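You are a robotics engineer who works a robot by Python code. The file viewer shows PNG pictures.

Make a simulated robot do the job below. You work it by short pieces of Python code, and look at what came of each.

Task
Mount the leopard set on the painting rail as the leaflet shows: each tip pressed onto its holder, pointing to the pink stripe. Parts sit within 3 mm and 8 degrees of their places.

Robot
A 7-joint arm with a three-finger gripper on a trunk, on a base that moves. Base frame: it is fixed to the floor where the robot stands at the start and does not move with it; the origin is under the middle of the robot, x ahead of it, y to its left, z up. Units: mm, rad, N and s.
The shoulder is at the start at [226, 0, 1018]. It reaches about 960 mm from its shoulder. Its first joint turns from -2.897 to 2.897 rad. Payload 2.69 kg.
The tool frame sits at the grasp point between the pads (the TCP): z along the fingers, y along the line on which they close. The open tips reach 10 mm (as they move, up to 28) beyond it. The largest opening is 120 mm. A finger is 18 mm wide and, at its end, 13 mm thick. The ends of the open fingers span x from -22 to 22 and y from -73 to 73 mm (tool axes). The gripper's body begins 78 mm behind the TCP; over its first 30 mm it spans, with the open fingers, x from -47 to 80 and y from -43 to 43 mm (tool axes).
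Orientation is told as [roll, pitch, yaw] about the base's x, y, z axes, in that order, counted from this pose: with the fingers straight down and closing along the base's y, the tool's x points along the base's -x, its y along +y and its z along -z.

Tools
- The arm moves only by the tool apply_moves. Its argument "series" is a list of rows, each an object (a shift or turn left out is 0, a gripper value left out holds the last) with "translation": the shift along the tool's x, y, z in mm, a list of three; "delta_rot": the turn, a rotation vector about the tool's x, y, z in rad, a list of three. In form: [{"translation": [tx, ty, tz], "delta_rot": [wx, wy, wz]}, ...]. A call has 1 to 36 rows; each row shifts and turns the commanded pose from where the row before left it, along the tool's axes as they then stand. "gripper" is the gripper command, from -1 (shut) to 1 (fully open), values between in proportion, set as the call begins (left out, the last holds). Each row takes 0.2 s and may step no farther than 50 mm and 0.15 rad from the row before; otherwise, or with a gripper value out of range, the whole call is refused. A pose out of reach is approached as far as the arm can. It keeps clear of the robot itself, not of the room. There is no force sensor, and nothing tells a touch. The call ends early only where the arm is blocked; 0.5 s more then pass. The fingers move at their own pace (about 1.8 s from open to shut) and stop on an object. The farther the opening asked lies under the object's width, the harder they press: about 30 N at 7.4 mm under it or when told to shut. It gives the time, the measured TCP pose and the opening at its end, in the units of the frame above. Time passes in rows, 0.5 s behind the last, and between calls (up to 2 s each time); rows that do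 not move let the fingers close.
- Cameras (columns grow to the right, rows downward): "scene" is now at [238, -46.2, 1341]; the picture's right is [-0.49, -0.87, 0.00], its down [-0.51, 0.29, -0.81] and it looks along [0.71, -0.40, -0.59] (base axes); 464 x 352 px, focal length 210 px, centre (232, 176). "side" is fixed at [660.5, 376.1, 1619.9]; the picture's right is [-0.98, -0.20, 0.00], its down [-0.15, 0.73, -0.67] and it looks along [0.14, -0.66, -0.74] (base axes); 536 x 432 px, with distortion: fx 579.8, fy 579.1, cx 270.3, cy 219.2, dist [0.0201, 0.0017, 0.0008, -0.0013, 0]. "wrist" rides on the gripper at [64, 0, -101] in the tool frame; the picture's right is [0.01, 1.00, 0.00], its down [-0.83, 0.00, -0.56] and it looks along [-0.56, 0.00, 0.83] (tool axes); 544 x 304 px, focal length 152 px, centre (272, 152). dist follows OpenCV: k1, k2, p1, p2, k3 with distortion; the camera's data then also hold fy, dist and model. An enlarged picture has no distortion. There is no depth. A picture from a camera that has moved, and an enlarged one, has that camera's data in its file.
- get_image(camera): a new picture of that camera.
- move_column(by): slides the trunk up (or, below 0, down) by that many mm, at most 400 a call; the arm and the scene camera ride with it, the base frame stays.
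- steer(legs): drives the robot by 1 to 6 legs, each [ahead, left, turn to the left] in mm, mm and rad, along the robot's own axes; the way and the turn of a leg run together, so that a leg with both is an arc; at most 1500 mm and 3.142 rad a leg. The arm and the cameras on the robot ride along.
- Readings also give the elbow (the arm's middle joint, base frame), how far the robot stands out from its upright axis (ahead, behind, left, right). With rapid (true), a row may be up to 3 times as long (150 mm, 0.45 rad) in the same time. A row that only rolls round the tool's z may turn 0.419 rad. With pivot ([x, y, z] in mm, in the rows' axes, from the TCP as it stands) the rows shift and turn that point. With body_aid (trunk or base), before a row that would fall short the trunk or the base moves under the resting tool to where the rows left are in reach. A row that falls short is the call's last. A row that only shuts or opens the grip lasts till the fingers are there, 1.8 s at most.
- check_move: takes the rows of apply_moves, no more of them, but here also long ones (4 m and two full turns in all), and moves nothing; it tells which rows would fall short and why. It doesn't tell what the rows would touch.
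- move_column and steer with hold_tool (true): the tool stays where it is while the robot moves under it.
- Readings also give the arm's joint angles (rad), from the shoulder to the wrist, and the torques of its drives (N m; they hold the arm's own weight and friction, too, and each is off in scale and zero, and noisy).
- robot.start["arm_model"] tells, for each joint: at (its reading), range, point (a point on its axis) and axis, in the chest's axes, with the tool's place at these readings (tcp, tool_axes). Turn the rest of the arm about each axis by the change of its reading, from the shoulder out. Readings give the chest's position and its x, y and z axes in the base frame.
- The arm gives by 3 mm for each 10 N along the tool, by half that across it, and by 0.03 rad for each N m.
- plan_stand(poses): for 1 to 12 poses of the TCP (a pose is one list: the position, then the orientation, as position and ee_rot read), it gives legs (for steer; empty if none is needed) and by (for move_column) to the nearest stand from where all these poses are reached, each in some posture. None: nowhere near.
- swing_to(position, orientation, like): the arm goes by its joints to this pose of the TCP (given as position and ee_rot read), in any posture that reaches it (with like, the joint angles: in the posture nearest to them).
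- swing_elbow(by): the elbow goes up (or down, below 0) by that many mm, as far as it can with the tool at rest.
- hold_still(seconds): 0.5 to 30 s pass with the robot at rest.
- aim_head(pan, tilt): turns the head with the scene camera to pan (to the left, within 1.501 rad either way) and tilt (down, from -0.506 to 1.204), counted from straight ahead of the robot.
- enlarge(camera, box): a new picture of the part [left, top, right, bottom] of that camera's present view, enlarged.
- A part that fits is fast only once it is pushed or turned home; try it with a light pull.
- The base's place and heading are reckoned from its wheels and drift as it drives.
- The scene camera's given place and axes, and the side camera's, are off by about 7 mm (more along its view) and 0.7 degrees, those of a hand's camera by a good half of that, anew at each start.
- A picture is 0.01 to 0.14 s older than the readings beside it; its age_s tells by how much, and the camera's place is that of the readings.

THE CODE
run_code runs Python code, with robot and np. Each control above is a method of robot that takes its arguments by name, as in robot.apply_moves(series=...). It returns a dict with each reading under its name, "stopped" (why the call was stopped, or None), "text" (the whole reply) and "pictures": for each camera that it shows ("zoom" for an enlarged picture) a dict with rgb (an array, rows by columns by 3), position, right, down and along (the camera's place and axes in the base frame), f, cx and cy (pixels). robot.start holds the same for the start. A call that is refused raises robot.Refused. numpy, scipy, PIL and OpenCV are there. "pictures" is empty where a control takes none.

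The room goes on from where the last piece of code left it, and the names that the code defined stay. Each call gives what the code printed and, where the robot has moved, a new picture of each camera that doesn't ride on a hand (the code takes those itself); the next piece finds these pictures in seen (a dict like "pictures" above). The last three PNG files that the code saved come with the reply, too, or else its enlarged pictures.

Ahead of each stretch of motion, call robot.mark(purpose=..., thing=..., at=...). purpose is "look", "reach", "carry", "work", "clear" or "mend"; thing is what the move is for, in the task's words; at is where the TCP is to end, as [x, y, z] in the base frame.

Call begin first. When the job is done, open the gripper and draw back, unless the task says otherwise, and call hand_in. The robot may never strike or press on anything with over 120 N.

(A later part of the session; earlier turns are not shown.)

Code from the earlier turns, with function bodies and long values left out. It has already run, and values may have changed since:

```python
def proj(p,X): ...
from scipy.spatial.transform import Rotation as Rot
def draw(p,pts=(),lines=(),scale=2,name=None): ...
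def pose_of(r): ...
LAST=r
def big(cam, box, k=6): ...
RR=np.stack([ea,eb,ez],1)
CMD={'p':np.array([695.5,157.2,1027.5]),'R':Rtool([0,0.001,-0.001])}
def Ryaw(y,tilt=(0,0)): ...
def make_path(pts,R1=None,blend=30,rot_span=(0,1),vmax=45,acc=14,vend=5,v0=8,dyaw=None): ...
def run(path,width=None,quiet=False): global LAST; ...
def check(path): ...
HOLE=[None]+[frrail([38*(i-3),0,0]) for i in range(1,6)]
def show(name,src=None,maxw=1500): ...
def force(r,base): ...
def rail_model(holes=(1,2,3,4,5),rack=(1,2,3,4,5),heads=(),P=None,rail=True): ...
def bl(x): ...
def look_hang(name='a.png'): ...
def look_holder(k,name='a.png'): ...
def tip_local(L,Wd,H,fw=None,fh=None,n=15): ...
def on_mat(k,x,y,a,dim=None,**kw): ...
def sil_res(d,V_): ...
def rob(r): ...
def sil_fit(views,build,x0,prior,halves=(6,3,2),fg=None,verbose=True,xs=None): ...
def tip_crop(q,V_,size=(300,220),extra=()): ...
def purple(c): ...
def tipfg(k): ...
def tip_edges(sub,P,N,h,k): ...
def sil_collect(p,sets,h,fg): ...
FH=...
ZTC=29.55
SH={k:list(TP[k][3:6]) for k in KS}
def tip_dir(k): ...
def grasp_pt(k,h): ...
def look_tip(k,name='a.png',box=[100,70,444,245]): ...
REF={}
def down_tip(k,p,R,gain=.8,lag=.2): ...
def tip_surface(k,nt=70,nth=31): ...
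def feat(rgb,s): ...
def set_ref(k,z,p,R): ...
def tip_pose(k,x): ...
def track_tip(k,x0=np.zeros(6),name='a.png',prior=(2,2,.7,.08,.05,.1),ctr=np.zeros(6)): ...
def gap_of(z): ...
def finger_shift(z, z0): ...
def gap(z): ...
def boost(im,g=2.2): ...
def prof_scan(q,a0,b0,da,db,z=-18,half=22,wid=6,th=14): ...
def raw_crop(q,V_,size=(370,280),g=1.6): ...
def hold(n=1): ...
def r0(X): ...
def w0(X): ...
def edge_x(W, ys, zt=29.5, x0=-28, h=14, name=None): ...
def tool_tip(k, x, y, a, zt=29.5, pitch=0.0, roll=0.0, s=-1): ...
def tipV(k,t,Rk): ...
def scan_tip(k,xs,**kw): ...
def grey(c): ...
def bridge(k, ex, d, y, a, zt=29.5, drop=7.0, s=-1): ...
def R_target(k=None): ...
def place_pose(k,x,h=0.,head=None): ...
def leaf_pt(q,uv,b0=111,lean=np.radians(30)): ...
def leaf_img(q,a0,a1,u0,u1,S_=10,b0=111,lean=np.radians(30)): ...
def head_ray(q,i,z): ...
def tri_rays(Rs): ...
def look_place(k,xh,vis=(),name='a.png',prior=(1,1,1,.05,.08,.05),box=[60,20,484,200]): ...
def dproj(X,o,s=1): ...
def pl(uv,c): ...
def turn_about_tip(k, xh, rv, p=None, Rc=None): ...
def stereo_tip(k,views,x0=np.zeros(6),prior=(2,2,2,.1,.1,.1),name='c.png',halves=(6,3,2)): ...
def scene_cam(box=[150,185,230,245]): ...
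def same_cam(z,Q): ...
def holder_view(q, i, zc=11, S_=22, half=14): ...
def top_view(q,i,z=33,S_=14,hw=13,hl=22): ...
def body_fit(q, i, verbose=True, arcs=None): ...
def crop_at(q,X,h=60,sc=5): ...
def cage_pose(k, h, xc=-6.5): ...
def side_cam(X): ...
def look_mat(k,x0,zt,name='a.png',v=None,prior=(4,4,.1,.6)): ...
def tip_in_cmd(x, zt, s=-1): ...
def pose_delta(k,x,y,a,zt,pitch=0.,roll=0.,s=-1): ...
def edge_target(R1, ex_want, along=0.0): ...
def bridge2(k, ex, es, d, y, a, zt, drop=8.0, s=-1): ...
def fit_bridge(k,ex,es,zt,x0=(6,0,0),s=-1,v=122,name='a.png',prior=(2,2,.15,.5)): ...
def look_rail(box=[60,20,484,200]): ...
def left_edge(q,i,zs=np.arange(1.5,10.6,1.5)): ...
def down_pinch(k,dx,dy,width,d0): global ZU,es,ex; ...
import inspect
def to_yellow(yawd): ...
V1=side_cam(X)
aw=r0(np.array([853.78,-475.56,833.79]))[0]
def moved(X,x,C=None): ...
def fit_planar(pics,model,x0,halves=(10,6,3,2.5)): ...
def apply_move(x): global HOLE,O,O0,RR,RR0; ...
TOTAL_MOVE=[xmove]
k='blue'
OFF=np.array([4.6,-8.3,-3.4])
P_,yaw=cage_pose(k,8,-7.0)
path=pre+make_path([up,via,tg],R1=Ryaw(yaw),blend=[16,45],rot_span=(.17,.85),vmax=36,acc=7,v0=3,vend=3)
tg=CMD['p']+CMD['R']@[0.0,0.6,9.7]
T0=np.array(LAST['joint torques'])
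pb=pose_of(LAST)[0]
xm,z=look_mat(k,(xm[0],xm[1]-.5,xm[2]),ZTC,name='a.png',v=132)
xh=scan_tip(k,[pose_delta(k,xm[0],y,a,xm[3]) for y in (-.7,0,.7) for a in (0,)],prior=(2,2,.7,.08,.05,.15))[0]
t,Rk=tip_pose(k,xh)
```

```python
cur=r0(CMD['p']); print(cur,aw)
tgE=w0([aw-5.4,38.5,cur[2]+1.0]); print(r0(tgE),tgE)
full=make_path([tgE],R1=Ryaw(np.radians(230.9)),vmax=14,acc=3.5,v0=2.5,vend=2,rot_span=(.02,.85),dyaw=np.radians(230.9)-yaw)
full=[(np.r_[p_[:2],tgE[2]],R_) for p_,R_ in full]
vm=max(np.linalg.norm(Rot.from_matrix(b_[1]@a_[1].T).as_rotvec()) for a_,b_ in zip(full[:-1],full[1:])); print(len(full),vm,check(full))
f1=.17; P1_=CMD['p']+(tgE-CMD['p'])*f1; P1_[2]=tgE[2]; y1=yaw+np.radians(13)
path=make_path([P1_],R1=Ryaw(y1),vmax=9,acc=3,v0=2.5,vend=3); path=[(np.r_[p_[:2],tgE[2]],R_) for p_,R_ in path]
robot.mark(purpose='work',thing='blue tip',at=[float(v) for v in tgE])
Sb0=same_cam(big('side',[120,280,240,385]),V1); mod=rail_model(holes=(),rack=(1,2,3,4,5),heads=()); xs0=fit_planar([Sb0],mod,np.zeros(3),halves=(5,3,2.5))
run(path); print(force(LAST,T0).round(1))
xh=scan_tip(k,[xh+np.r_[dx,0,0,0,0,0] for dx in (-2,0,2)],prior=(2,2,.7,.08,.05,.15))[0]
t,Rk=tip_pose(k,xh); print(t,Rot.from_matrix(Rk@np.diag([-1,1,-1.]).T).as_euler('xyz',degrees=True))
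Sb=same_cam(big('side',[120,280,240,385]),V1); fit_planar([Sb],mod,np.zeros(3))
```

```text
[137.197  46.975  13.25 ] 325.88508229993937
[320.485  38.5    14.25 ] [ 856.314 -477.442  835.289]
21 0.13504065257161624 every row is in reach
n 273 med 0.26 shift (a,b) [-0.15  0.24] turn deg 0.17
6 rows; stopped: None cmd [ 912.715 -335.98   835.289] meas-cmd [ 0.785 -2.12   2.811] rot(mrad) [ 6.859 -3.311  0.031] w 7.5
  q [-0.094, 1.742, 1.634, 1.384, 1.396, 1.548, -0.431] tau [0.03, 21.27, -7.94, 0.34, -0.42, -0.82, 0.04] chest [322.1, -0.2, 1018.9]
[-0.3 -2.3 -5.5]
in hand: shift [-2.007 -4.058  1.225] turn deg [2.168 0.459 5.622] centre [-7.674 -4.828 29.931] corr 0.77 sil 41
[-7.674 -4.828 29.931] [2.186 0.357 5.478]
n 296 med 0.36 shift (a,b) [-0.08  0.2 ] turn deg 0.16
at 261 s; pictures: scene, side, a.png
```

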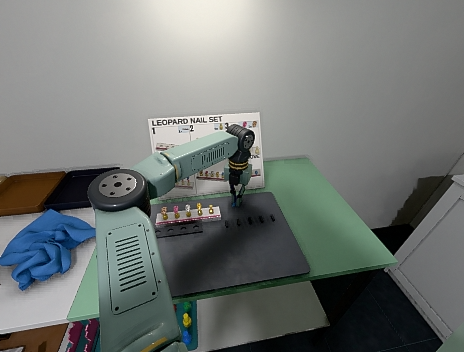

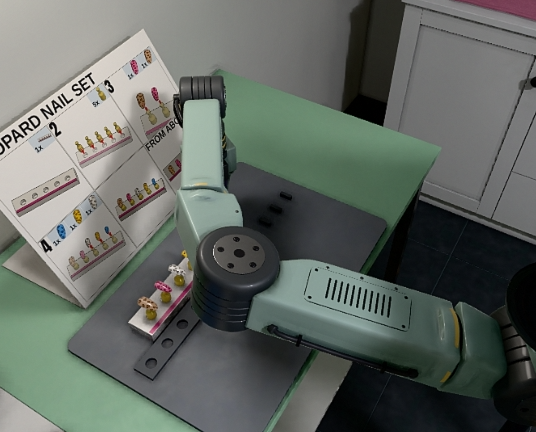

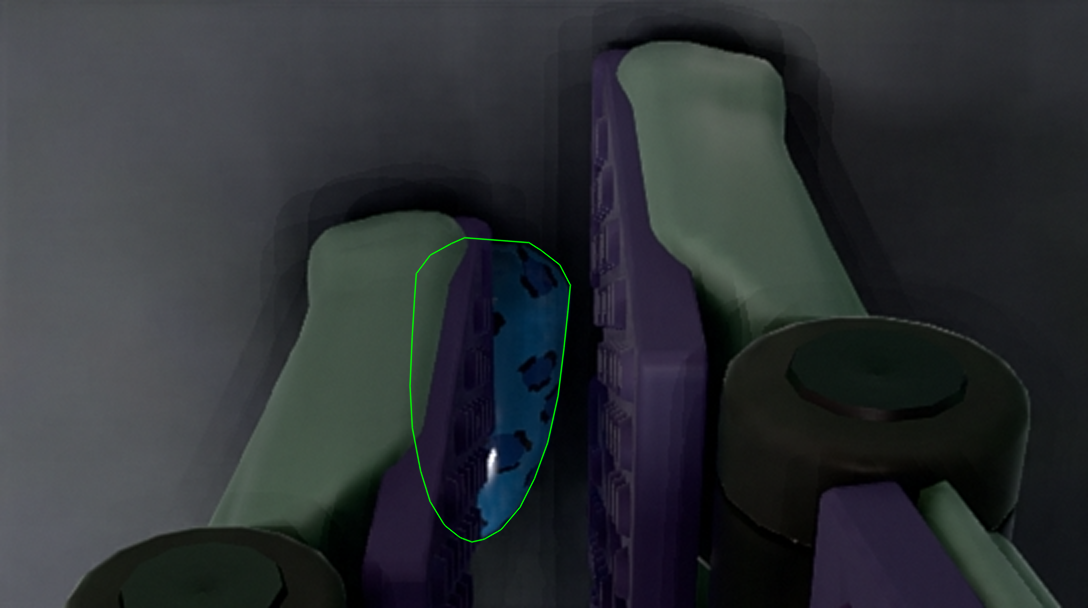

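```python
p0=CMD['p'].copy(); Rc=CMD['R'].copy()
pts=[p0+Rc@v for v in ([0,0,-2.2],[0,-.3,-4.6],[-.3,-1.8,-5.5],[-.6,-3.2,-5.5])]
robot.mark(purpose='mend',thing='blue tip',at=[float(v) for v in pts[-1]+[0,0,-6.3]])
run([(q_,Rc) for q_ in pts],quiet=True); T0=np.array(LAST['joint torques'])
xh2=scan_tip(k,[xh+np.r_[.6,dy,4,0,0,0] for dy in (2.5,3.5,4.5,5.5)],prior=(2,2,1.5,.08,.05,.15))[0]
t,Rk=tip_pose(k,xh2); print(t,Rot.from_matrix(Rk@np.diag([-1,1,-1.]).T).as_euler('xyz',degrees=True))
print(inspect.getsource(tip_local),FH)
```

```text
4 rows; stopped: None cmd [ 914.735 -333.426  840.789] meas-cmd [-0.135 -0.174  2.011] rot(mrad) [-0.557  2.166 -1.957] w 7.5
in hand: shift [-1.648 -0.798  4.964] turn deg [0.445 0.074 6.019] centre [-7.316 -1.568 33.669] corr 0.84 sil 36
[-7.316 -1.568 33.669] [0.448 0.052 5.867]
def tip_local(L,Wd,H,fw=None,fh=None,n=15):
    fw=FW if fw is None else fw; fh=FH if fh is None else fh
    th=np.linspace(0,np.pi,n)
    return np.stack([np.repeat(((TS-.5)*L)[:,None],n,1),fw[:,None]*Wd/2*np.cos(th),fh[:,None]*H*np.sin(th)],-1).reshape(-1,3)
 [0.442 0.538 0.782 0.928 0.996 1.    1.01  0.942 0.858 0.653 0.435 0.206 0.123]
at 263 s; pictures: scene, side, a.png
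```

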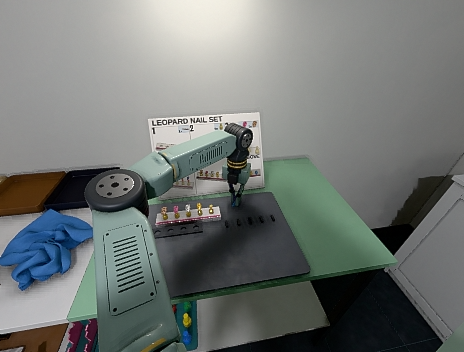

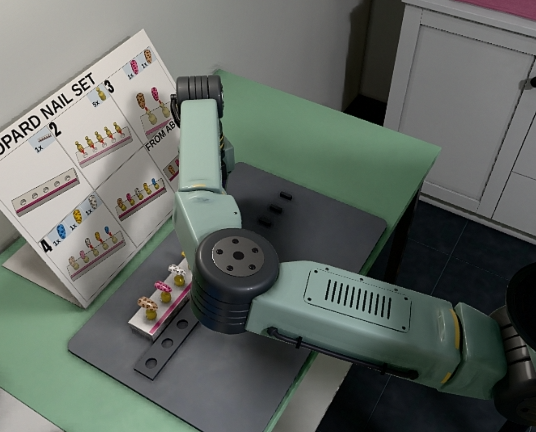

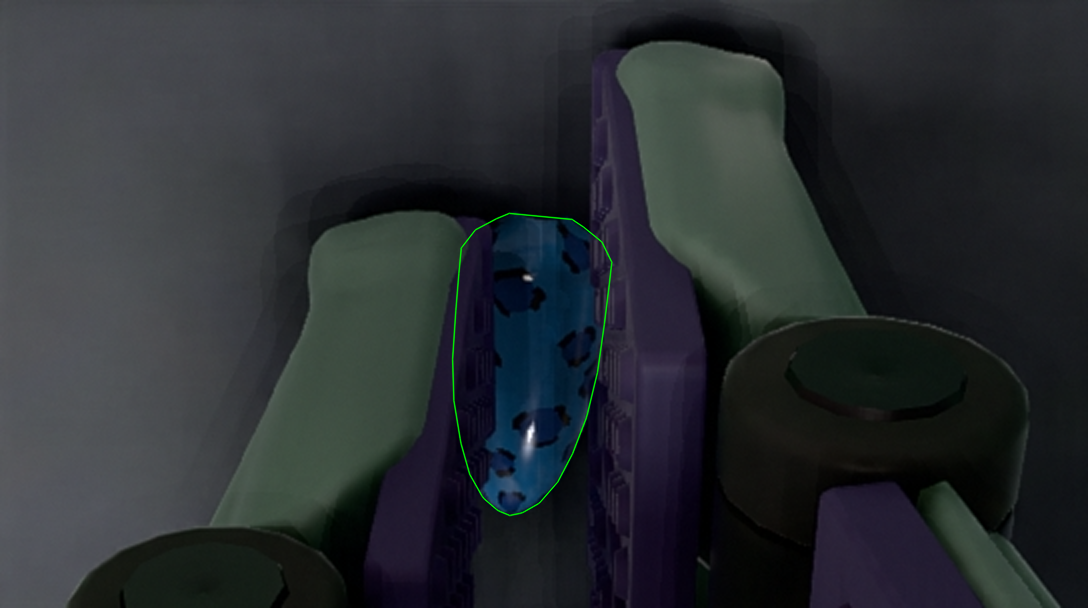

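```python
tg=CMD['p']+Rc@[-.6,-1.0,6.3]
run(hold(1)+make_path([tg],vmax=3,acc=1,v0=1.8,vend=1),width=17,quiet=True); print(force(LAST,T0).round(1))
xm,z=look_mat(k,(-6.5,-.5,.1),ZTC-.7,name='c.png',v=132); print(xm)
t,Rk=tool_tip(k,*xm); REF[k]=dict(z=z,t=t,R=Rk); ZU=132
if abs(xm[1])<2 and -8<xm[0]<-4:
    run(hold(1),width=8.4,quiet=True); print(force(LAST,T0).round(1))
    xh=scan_tip(k,[pose_delta(k,xm[0],y,a,xm[3]) for y in (-.7,0,.7) for a in (0,.06)],prior=(2,2,.7,.08,.05,.15))[0]
    t,Rk=tip_pose(k,xh); print(t,Rot.from_matrix(Rk@np.diag([-1,1,-1.]).T).as_euler('xyz',degrees=True))
```

```text
5 rows; stopped: None cmd [ 915.096 -332.317  834.489] meas-cmd [ 2.004 -1.183  1.711] rot(mrad) [-1.312  1.51  -1.958] w 17.7
[ 0.2 -0.5 -1.7]
sil n [91] med [0.34] x [-7.397 -0.231  0.107 28.637] sd [0.135 0.027 0.004 0.244]
[-7.397 -0.231  0.107 28.637]
1 rows; stopped: None cmd [ 915.096 -332.317  834.489] meas-cmd [ 1.504 -1.283  2.611] rot(mrad) [-0.    -0.    -1.958] w 6.0
[-0.6  0.  -3.5]
in hand: shift [0.226 0.012 0.843] turn deg [-0.288  0.032 -2.888] centre [-7.171 -0.219 29.48 ] corr 0.89 sil 26
[-7.171 -0.219 29.48 ] [-0.285  0.055  3.217]
at 265 s; pictures: scene, side, c.png, a.png
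```

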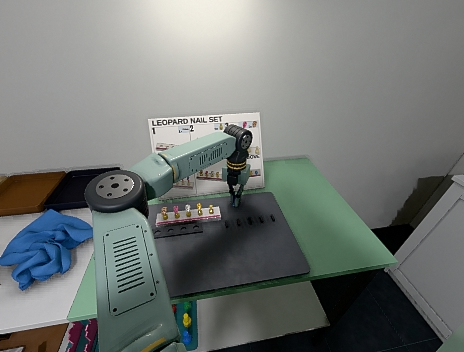

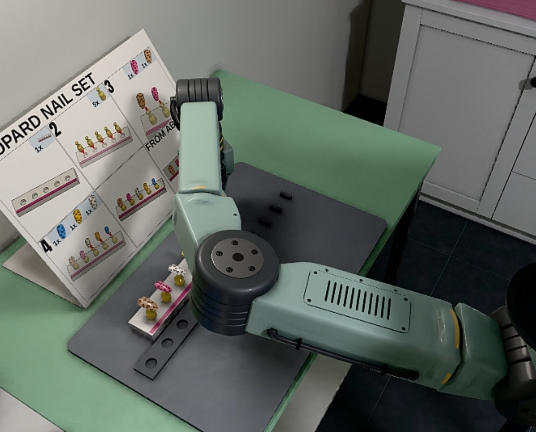

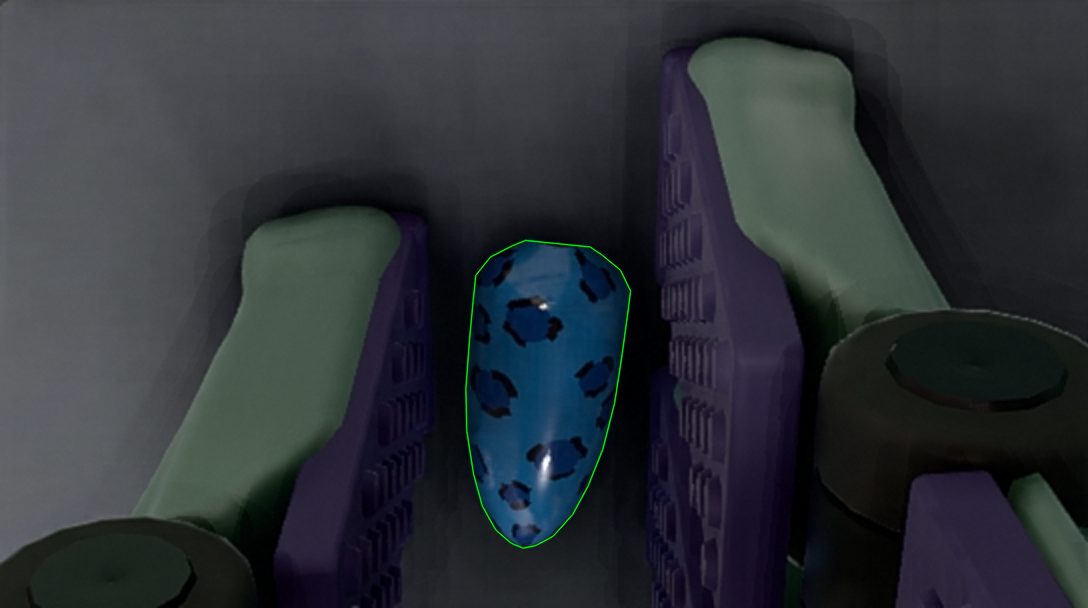

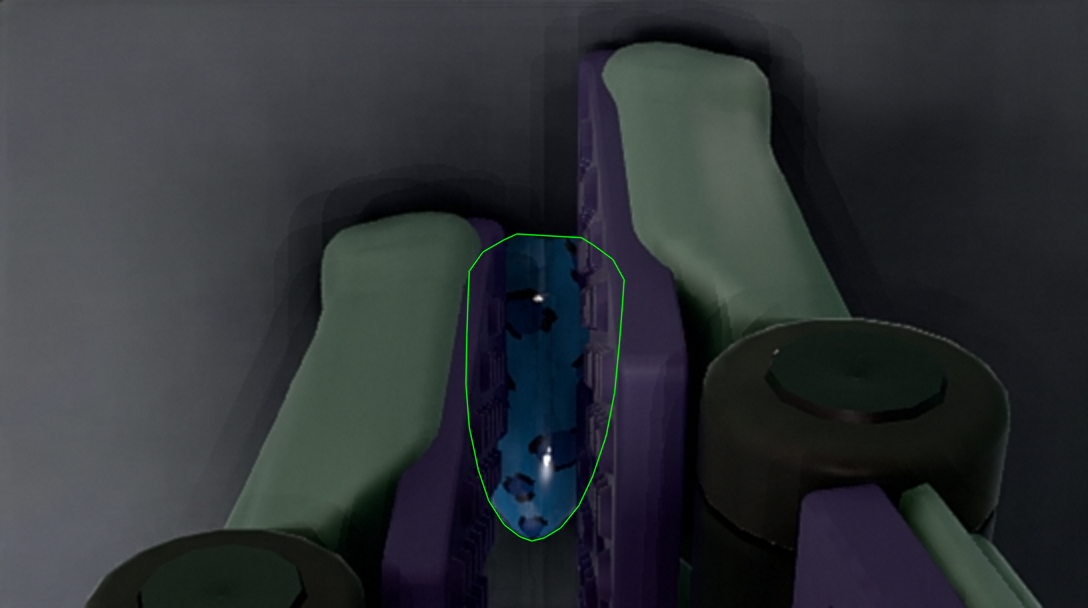

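```python
p0=CMD['p'].copy(); Rc=CMD['R'].copy()
run([(p0+Rc@[-.8*f_,0,-u_],Rc) for u_,f_ in ((2,0),(3.6,.5),(3.6,1),(3.6,1),(2.2,1),(.9,1),(-.2,1))],width=8.2,quiet=True); print(force(LAST,T0).round(1))
xh=scan_tip(k,[xh+np.r_[dx,dy,-.4,0,0,0] for dx in (0,1.5) for dy in (-.8,0,.8)],prior=(2,2,.7,.08,.05,.15))[0]
t,Rk=tip_pose(k,xh); print(t,Rot.from_matrix(Rk@np.diag([-1,1,-1.]).T).as_euler('xyz',degrees=True))
```

```text
7 rows; stopped: None cmd [ 914.57  -331.714  834.289] meas-cmd [ 1.13  -1.086  3.011] rot(mrad) [ 2.165  0.558 -0.959] w 9.2
[-0.6 -1.5 -2.2]
in hand: shift [ 1.2   -0.591 -0.016] turn deg [-0.932  0.136 -2.489] centre [-6.196 -0.823 28.621] corr 0.9 sil 42
[-6.196 -0.823 28.621] [-0.917  0.214  3.614]
at 267 s; pictures: scene, side, a.png
```

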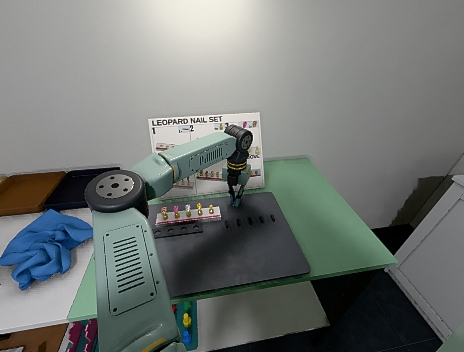

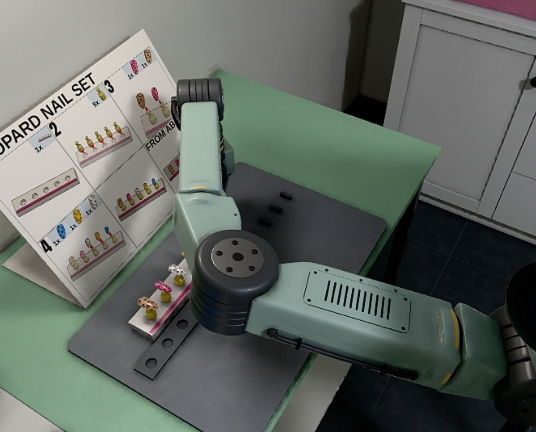

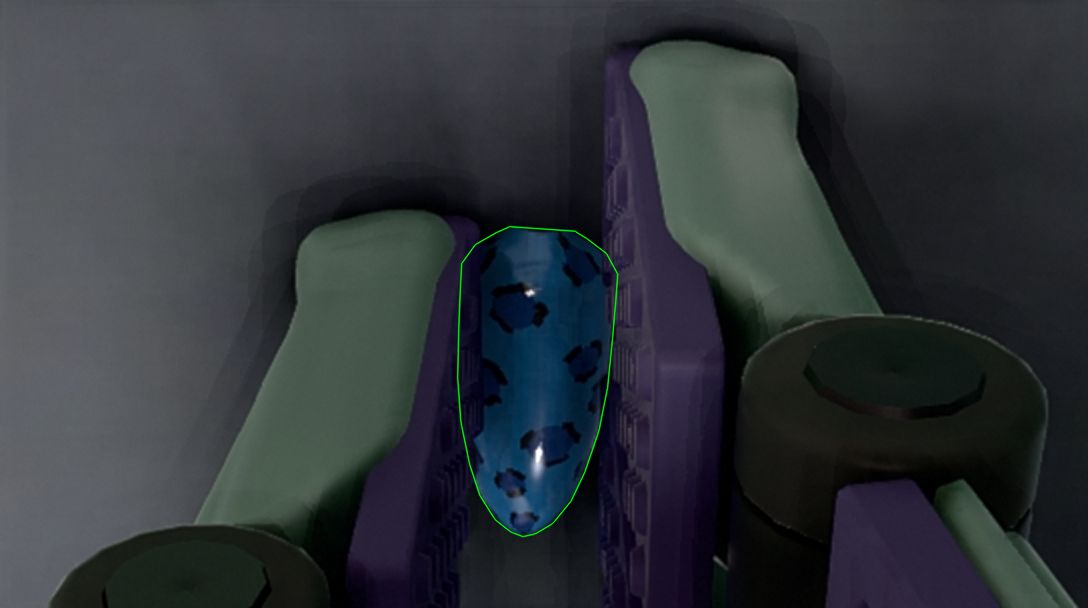

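```python
Rc=CMD['R'].copy(); y0=np.arctan2(-Rc[1,0],-Rc[0,0])%(2*np.pi); y1=np.radians(230.9)
st=np.array([2.5,4.5,6,6.3,6.3,6.3,6.3,6.3,6.3,6.3,6.3,5.5,4.5,3.]); s_=np.cumsum(st); Ltot=s_[-1]
c_=CMD['p']+Rc@[-6,0,0]; path=[]
for ds,ss in zip(st,s_):
    f_=(ss-ds/2)/Ltot; hd=y0+(y1-y0)*f_+np.radians(55-35*f_); c_=c_+ds*np.array([np.cos(hd),np.sin(hd),0])
    R_=Ryaw(y0+(y1-y0)*ss/Ltot); path.append((c_-R_@[-6,0,0],R_))
print(np.degrees(y0),[r0(p_+OFF).round(0)[:2] for p_,_ in path],check(path))
robot.mark(purpose='work',thing='blue tip',at=[float(v) for v in tgE])
run(path); print(force(LAST,T0).round(1))
xh=scan_tip(k,[xh+np.r_[dx,dy,0,0,0,0] for dx in (-2,0,2,4) for dy in (0,-2)],prior=(2,2,.7,.08,.05,.15))[0]
t,Rk=tip_pose(k,xh); print(t,Rot.from_matrix(Rk@np.diag([-1,1,-1.]).T).as_euler('xyz',degrees=True))
Sb=same_cam(big('side',[120,280,240,385]),V1); fit_planar([Sb],mod,np.zeros(3))
```

```text
131.03305809936444 [array([171.,  51.]), array([172.,  47.]), array([175.,  42.]), array([178.,  38.]), array([182.,  33.]), array([186.,  29.]), array([190.,  25.]), array([195.,  22.]), array([200.,  19.]), array([205.,  16.]), array([210.,  14.]), array([215.,  12.]), array([220.,  11.]), array([223.,  11.])] every row is in reach
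14 rows; stopped: None cmd [ 857.722 -367.573  834.289] meas-cmd [-0.222 -0.627  2.411] rot(mrad) [-0.661 -7.181  5.208] w 8.0
  q [-0.049, 1.848, 1.73, 1.513, 1.288, 1.433, -2.32] tau [0.45, 19.61, -7.03, -0.79, -0.22, -0.42, 0.05] chest [322.1, -0.1, 1018.9]
[-0.3 -1.8 -7.3]
in hand: shift [ 2.578 -0.075  0.085] turn deg [-2.995  0.062  0.523] centre [-4.819 -0.307 28.722] corr 0.76 sil 11
[-4.819 -0.307 28.722] [-2.969  0.394  6.617]
n 335 med 0.33 shift (a,b) [0.11 0.09] turn deg 0.11
at 270 s; pictures: scene, side, a.png
```

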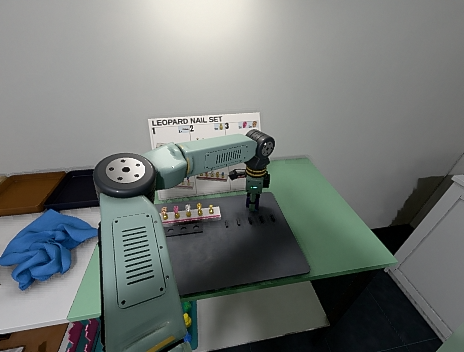

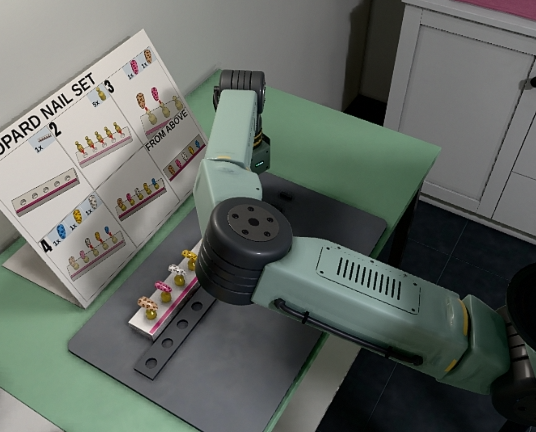

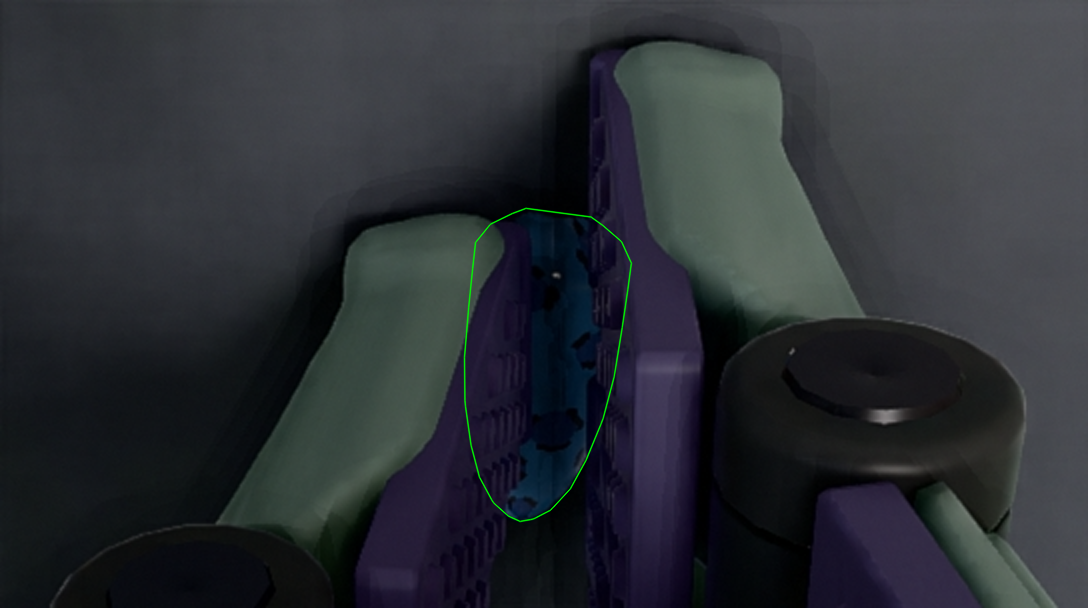

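```python
cur=r0(CMD['p']); tg=w0([aw-4.5,cur[1]+3,cur[2]+.2]); print(cur,r0(tg))
path=make_path([tg],vmax=14,acc=3.5,v0=2.5,vend=2); path=[(np.r_[p_[:2],tg[2]],R_) for p_,R_ in path]
print(len(path),check(path))
robot.mark(purpose='work',thing='blue tip',at=[float(v) for v in tg])
run(path)
xh=scan_tip(k,[xh+np.r_[dx,dy,0,0,0,0] for dx in (0,2,4,6) for dy in (0,-2)],prior=(2,2,.7,.08,.05,.15))[0]
t,Rk=tip_pose(k,xh); print(t,Rot.from_matrix(Rk@np.diag([-1,1,-1.]).T).as_euler('xyz',degrees=True))
W=big('wrist',[100,0,544,245]); YS=np.arange(-120,-40,3.); ex,es=edge_x(W,YS,x0=(1,.39),zt=29.9,name='b.png')
xc=64+(t[0]-64)*(29.9+101)/(t[2]+101); print('centre',xc,'d',xc+SH[k][0]/2-ex)
Sb=same_cam(big('side',[120,280,240,385]),V1); fit_planar([Sb],mod,np.zeros(3))
```

```text
[216.198   3.899  13.25 ] [321.385   6.899  13.45 ]
12 every row is in reach
12 rows; stopped: None cmd [ 826.156 -467.957  834.489] meas-cmd [ 0.244 -2.843  3.311] rot(mrad) [ 1.371 -6.255  4.21 ] w 7.6
  q [0.234, 1.815, 1.759, 1.267, 1.285, 1.471, -2.36] tau [0.41, 21.66, -6.62, -0.95, -0.05, -0.5, -0.04] chest [322.1, -0.0, 1019.0]
in hand: shift [ 5.874 -3.056  2.329] turn deg [-1.272 -0.237 -0.097] centre [-1.523 -3.287 30.966] corr 0.7 sil 72
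[-1.523 -3.287 30.966] [-1.289 -0.102  6.008]
edge x at y=0 -1.83 slant deg 20.94 n 27 res 0.08
centre -0.9936154314209062 d 14.807498470777626
n 207 med 0.12 shift (a,b) [0.04 1.  ] turn deg -0.08
at 273 s; pictures: scene, side, a.png, b.png
```

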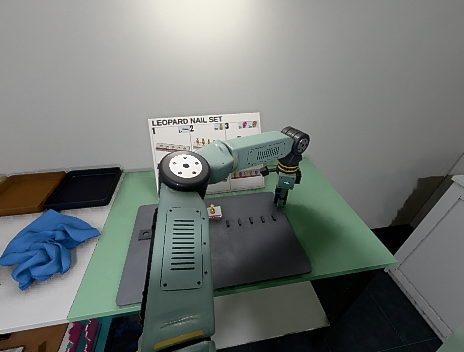

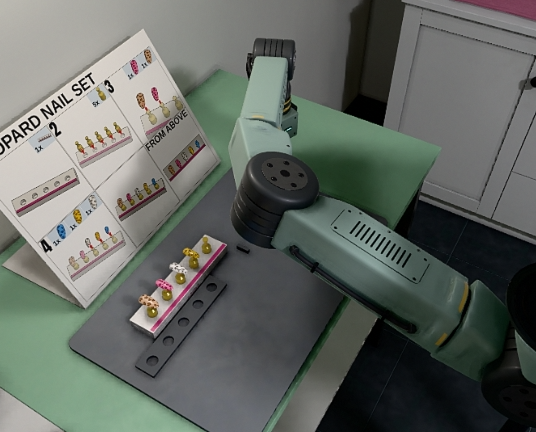

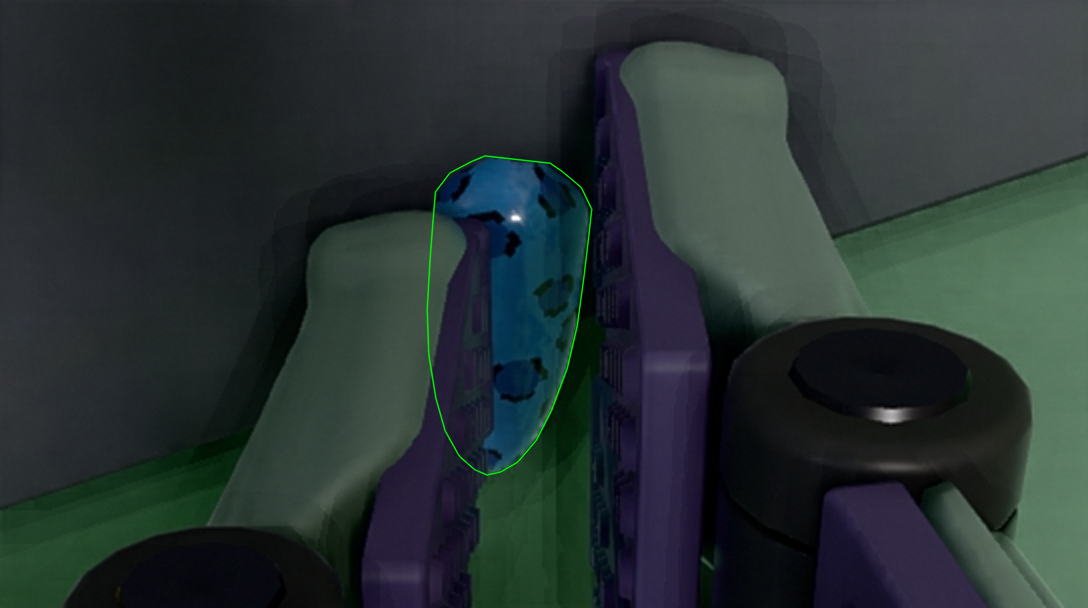

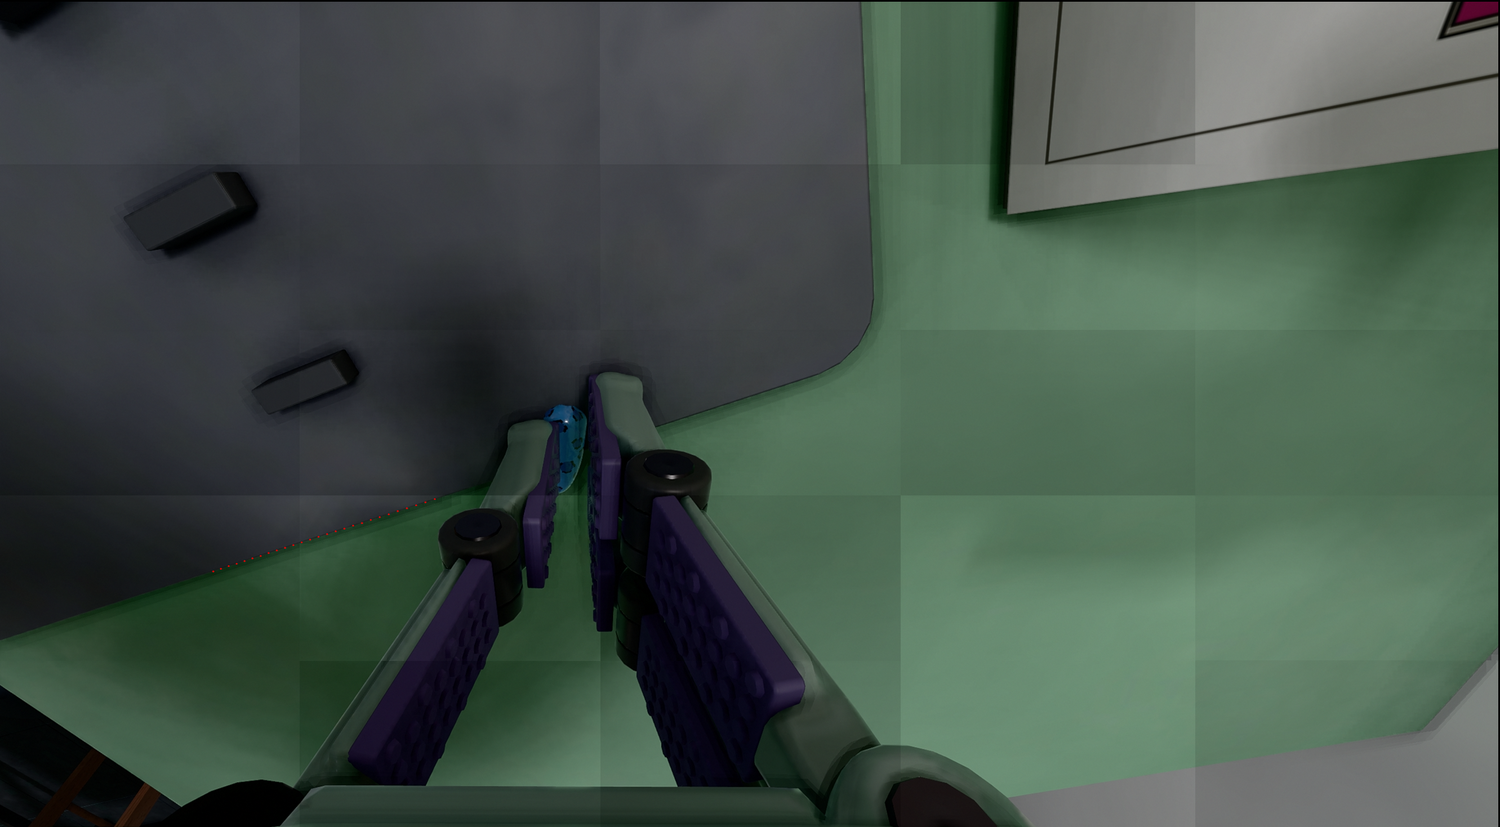

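```python
Sb=same_cam(big('side',[120,225,240,385]),V1)
for a0 in (2,4,6):
    xa=fit_planar([Sb],mod,np.r_[(RR@[a0,1,0])[:2],0])
fit_planar([Sb],rail_model(holes=(),rack=(),heads=()),xa); fit_planar([Sb],rail_model(holes=(),rack=(1,2,3,4,5),heads=(),rail=False),xa)
draw(Sb,pts=[(proj(Sb,moved(mod[0][:,0],xa)),(0,255,0))],scale=1,name='b.png'); show('b.png')
```

```text
n 502 med 0.25 shift (a,b) [4.35 0.97] turn deg -0.03
n 502 med 0.25 shift (a,b) [4.35 0.97] turn deg -0.03
n 502 med 0.25 shift (a,b) [4.35 0.97] turn deg -0.03
n 263 med 0.09 shift (a,b) [4.03 1.  ] turn deg -0.08
n 240 med 0.25 shift (a,b) [4.46 0.88] turn deg -0.04
at 273 s; pictures: b.png
```

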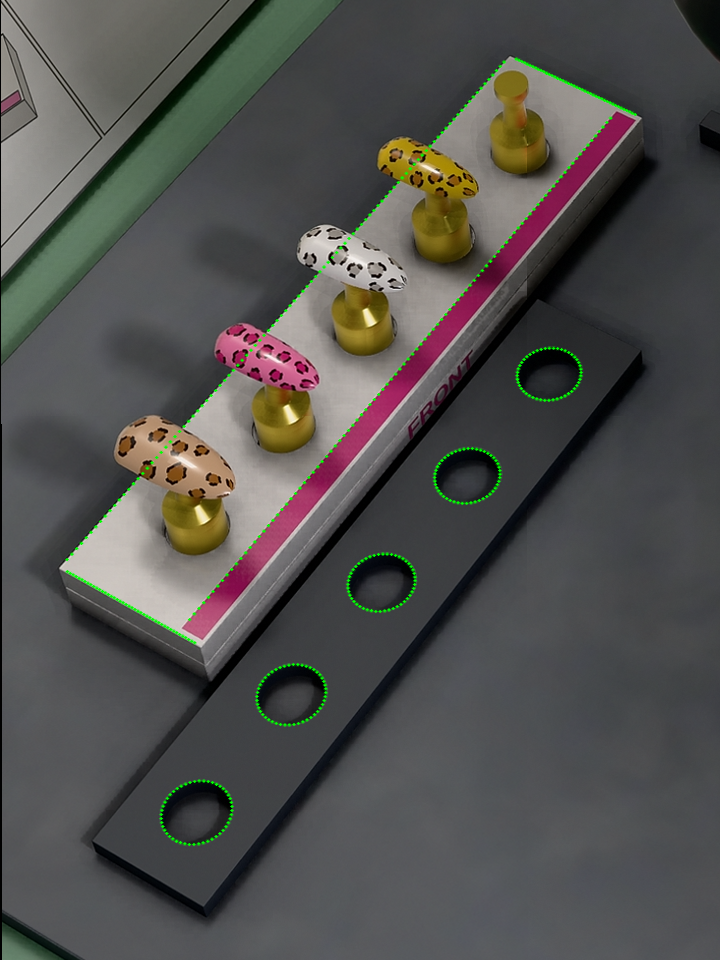

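```python
xmove=np.r_[(RR@[4.3,.97,0])[:2],np.radians(-.08)]; TOTAL_MOVE.append(xmove); apply_move(xmove)
p0=CMD['p'].copy(); Rc=CMD['R'].copy()
pts=[p0+Rc@v for v in ([0,0,-2.4],[0.2,-.2,-5],[1.8,-1.5,-6],[3.2,-2.8,-6])]
robot.mark(purpose='mend',thing='blue tip',at=[float(v) for v in pts[-1]+[0,0,-6]])
run([(q_,Rc) for q_ in pts],quiet=True); T0=np.array(LAST['joint torques'])
xh2=scan_tip(k,[xh+np.r_[dx,dy,3,0,0,0] for dy in (2,3,4) for dx in (-3,-5)],prior=(2,2,1.5,.08,.05,.15))[0]
t,Rk=tip_pose(k,xh2); print(t,Rot.from_matrix(Rk@np.diag([-1,1,-1.]).T).as_euler('xyz',degrees=True))
```

```text
4 rows; stopped: None cmd [ 826.001 -463.708  840.489] meas-cmd [ 1.299 -1.692  1.711] rot(mrad) [-1.449 -6.55   2.211] w 7.9
in hand: shift [ 1.336 -0.124  6.112] turn deg [ 0.194 -0.956 -0.099] centre [-6.061 -0.355 34.749] corr 0.79 sil 35
[-6.061 -0.355 34.749] [ 0.092 -0.971  6.005]
at 274 s; pictures: scene, side, a.png
```

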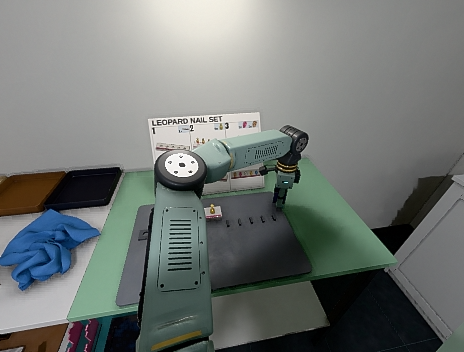

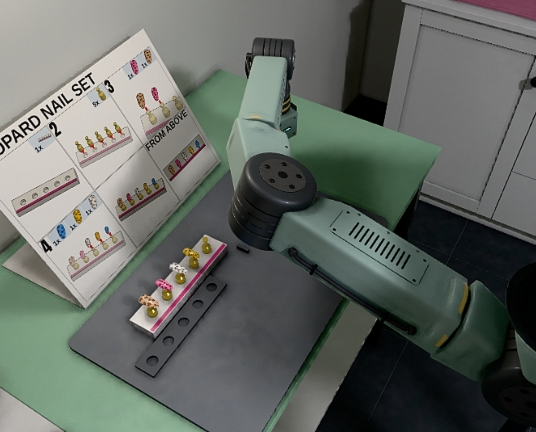

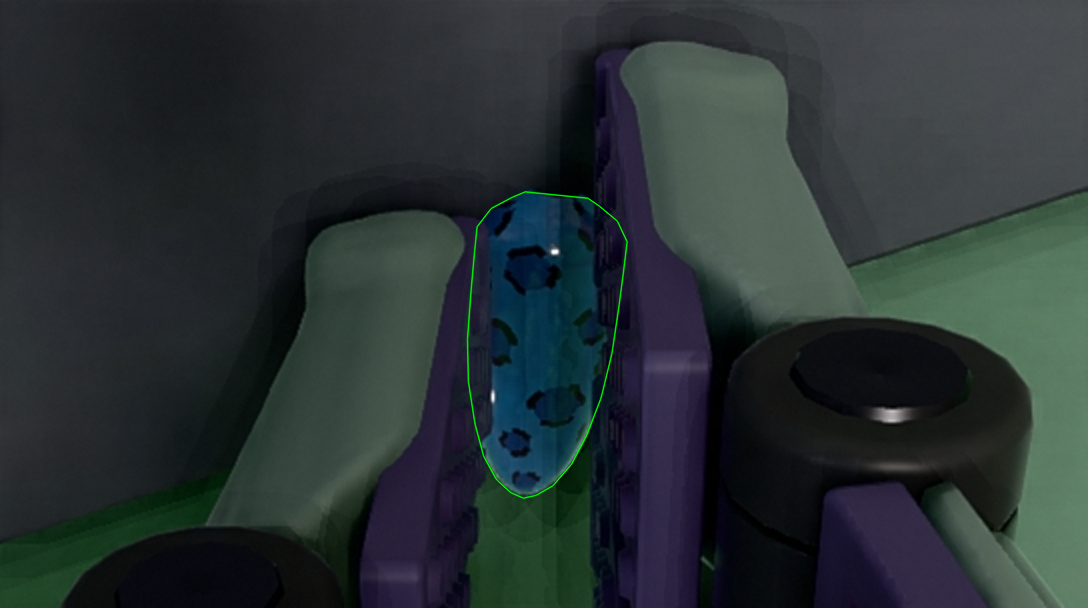

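```python
tg=CMD['p']+Rc@[-.5,0,6.0]
run(hold(1)+make_path([tg],vmax=3,acc=1,v0=1.8,vend=1),width=16.5,quiet=True); print(force(LAST,T0).round(1))
xm,z=look_mat(k,(-5,-.3,.1),ZTC-.7,name='c.png',v=132); print(xm)
t,Rk=tool_tip(k,*xm); REF[k]=dict(z=z,t=t,R=Rk); ZU=132
if abs(xm[1])<1.8 and -7<xm[0]<-3 and xm[3]<29.4:
    run(hold(1),width=8.4,quiet=True); print(force(LAST,T0).round(1))
    xh=scan_tip(k,[pose_delta(k,xm[0],y,a,xm[3]) for y in (-.7,0,.7) for a in (0,.06)],prior=(2,2,.7,.08,.05,.15))[0]
    t,Rk=tip_pose(k,xh); print(t,Rot.from_matrix(Rk@np.diag([-1,1,-1.]).T).as_euler('xyz',degrees=True))
    W=big('wrist',[100,0,544,245]); ex,es=edge_x(W,YS,x0=(-5,.39),zt=29.9)
    xc=64+(t[0]-64)*(29.9+101)/(t[2]+101); print('centre',xc,'d',xc+SH[k][0]/2-ex)
```

```text
5 rows; stopped: None cmd [ 825.686 -464.096  834.489] meas-cmd [ 0.414 -1.204  2.811] rot(mrad) [2.666 1.7   2.222] w 16.8
[ 0.7 -0.8 -2.6]
sil n [144] med [0.36] x [-4.238  0.162  0.105 28.261] sd [0.122 0.018 0.003 0.227]
[-4.238  0.162  0.105 28.261]
1 rows; stopped: None cmd [ 825.686 -464.096  834.489] meas-cmd [ 0.714 -1.404  2.811] rot(mrad) [2.667 1.699 1.222] w 10.0
[-0.6  0.4 -2.9]
in hand: shift [-0.122 -0.434  0.11 ] turn deg [-0.246 -0.526 -2.105] centre [-4.359 -0.272 28.371] corr 0.88 sil 44
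[-4.359 -0.272 28.371] [-0.291 -0.503  3.929]
edge x at y=0 -6.67 slant deg 20.97 n 27 res 0.1
centre -5.166970365890634 d 15.46857846136394
at 276 s; pictures: scene, side, c.png, a.png
```

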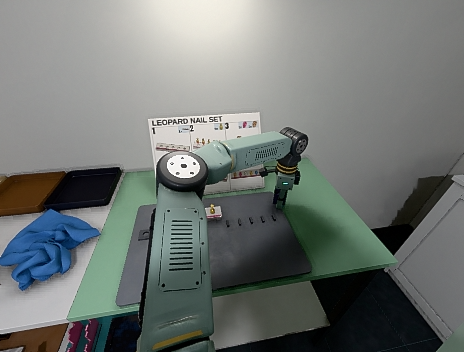

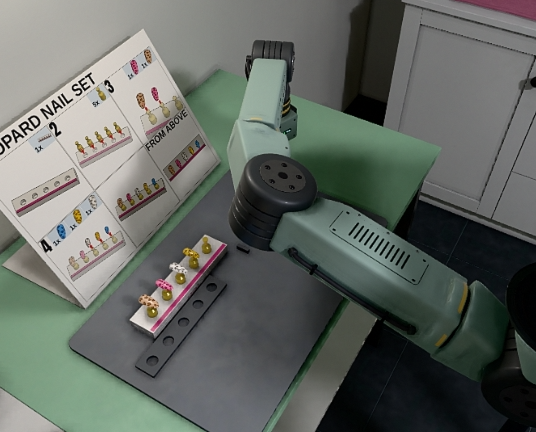

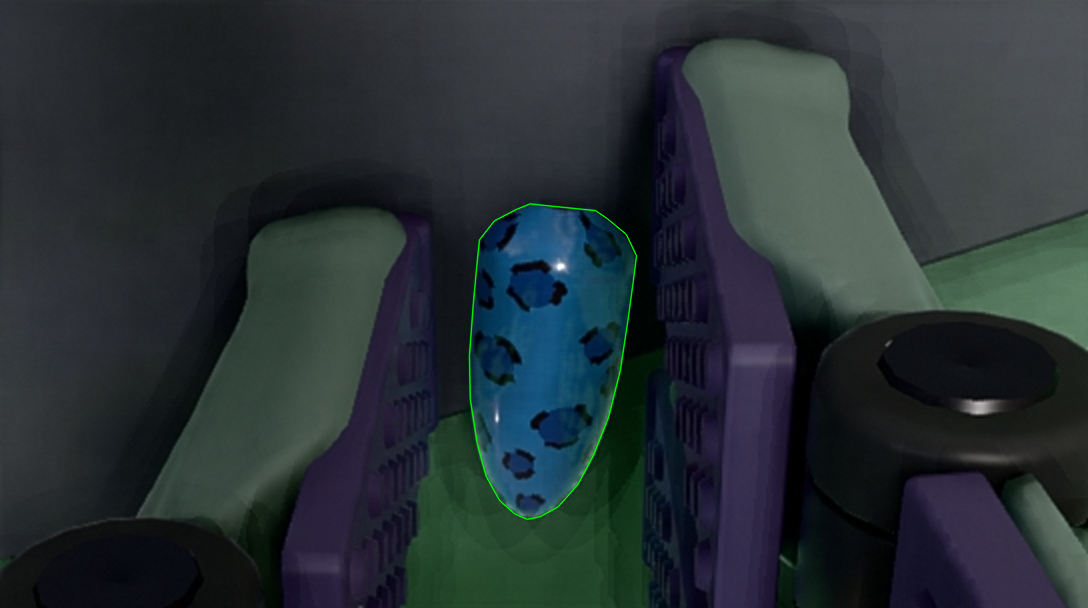

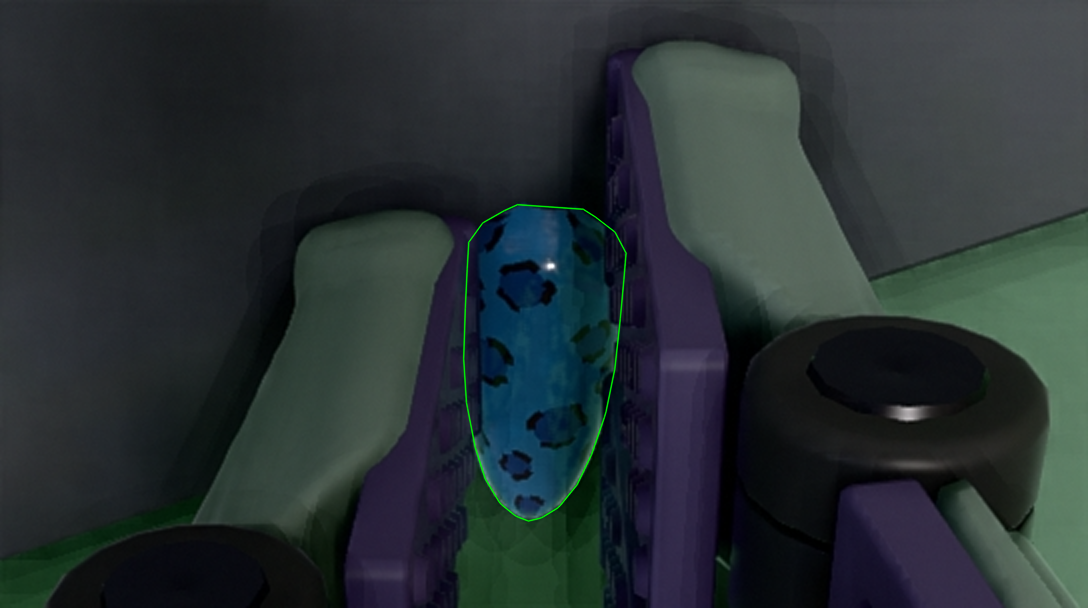

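```python
p0=CMD['p'].copy(); tg=p0+Rc@[-9.6,0,0]
robot.mark(purpose='work',thing='blue tip',at=[float(v) for v in tg])
run(make_path([tg],vmax=3.5,acc=1.2,v0=1.5,vend=1.),quiet=True); print(force(LAST,T0).round(1))
xh=scan_tip(k,[xh+np.r_[dx,0,0,0,0,0] for dx in (0,1.5,3,5,8)],prior=(2,2,.7,.08,.05,.15))[0]
t,Rk=tip_pose(k,xh); print(t,Rot.from_matrix(Rk@np.diag([-1,1,-1.]).T).as_euler('xyz',degrees=True))
W=big('wrist',[100,0,544,245]); ex,es=edge_x(W,YS,x0=(3,.39),zt=29.9)
xc=64+(t[0]-64)*(29.9+101)/(t[2]+101); d=xc+SH[k][0]/2-ex; print('centre',xc,'d',d)
```

```text
5 rows; stopped: None cmd [ 819.631 -471.546  834.489] meas-cmd [-0.931 -2.454  0.711] rot(mrad) [2.667 1.699 1.222] w 8.9
[ 0.3 -0.6 -1.2]
in hand: shift [-0.114 -0.063  0.539] turn deg [-0.031 -0.569 -6.128] centre [-4.352  0.098 28.801] corr 0.78 sil 43
[-4.352  0.098 28.801] [-0.06  -0.567 -0.094]
edge x at y=0 3.68 slant deg 20.91 n 27 res 0.09
centre -4.930590266349071 d 5.3581881489147865
at 278 s; pictures: scene, side, a.png
```

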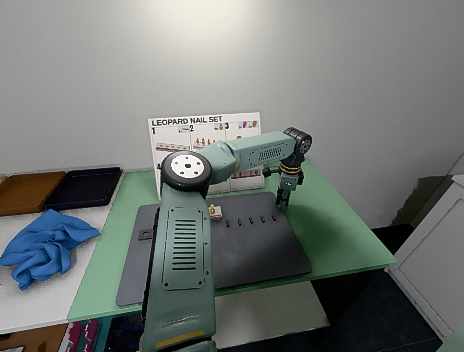

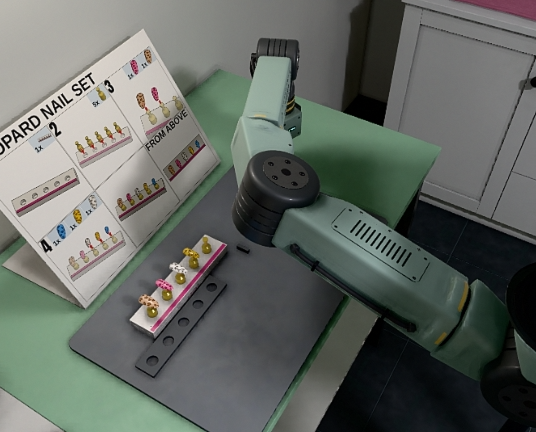

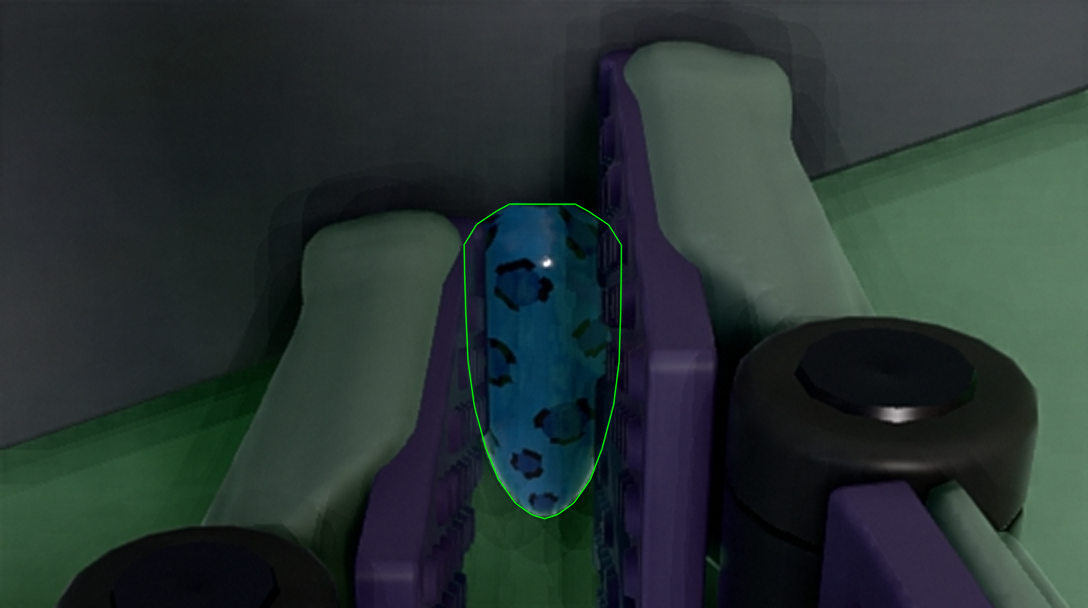

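```python
p0=CMD['p'].copy()
run([(p0+Rc@[-1.1,0,0],Rc)],quiet=True)
xh,_=track_tip(k,xh,ctr=xh,name=None); t,Rk=tip_pose(k,xh)
W=big('wrist',[100,0,544,245]); ex,es=edge_x(W,YS,x0=(4.8,.39),zt=29.9)
xc=64+(t[0]-64)*(29.9+101)/(t[2]+101); d=xc+SH[k][0]/2-ex; print('centre',xc,'d',d)
if 3<d<4.8:
    p0=CMD['p'].copy(); tg=p0+Rc@[-(20.8-ex),0.,-2.0]
    robot.mark(purpose='reach',thing='blue tip',at=[float(v) for v in tg+[0,0,-9.2]])
    path=hold(1)+make_path([p0+Rc@[-3,0,-2.0],tg],blend=3,vmax=5,acc=1.5,v0=2,vend=1.2)
    run(path,width=18.7)
    W=big('wrist',[100,0,544,245]); ex,es=edge_x(W,YS,x0=(20.5,.39),zt=29.9)
    xs,t,Rk,z=fit_bridge(k,ex,es,29.9,x0=(d,0,0),name='a.png'); print(xs,t)
```

```text
1 rows; stopped: None cmd [ 818.938 -472.399  834.489] meas-cmd [ 0.162 -1.601  0.311] rot(mrad) [2.667 1.699 1.222] w 8.9
in hand: shift [-0.223 -0.073  0.87 ] turn deg [ 0.365 -0.244 -6.255] centre [-4.46   0.089 29.131] corr 0.76 sil 45
edge x at y=0 4.67 slant deg 20.91 n 27 res 0.09
centre -4.864745205223912 d 4.433190068972054
7 rows; stopped: None cmd [ 808.764 -484.918  836.489] meas-cmd [ 0.636 -0.882  1.111] rot(mrad) [2.667 1.699 1.222] w 18.5
  q [0.281, 1.812, 1.761, 1.251, 1.279, 1.477, -2.386] tau [-0.17, 26.74, -8.37, -2.11, -0.09, 0.16, 0.04] chest [322.4, -0.3, 1018.9]
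edge x at y=0 20.98 slant deg 20.95 n 27 res 0.08
sil n [137] med [0.36] x [3.368 0.985 0.016 8.096] sd [0.045 0.033 0.003 0.085]
0.12 [array([21.3, -5. , 29.1]), array([21.4,  7. , 30.7])]
0.5 [array([11.3, -5.4, 32.6]), array([11.4,  6.5, 34.2])]
0.62 [array([ 8.2, -5.2, 33.8]), array([ 8.2,  6.1, 35.2])]
0.75 [array([ 4.7, -4.5, 35.1]), array([ 4.8,  5.2, 36.3])]
[3.368 0.985 0.016 8.096] [11.345  0.596 33.393]
at 280 s; pictures: scene, side, a.png
```

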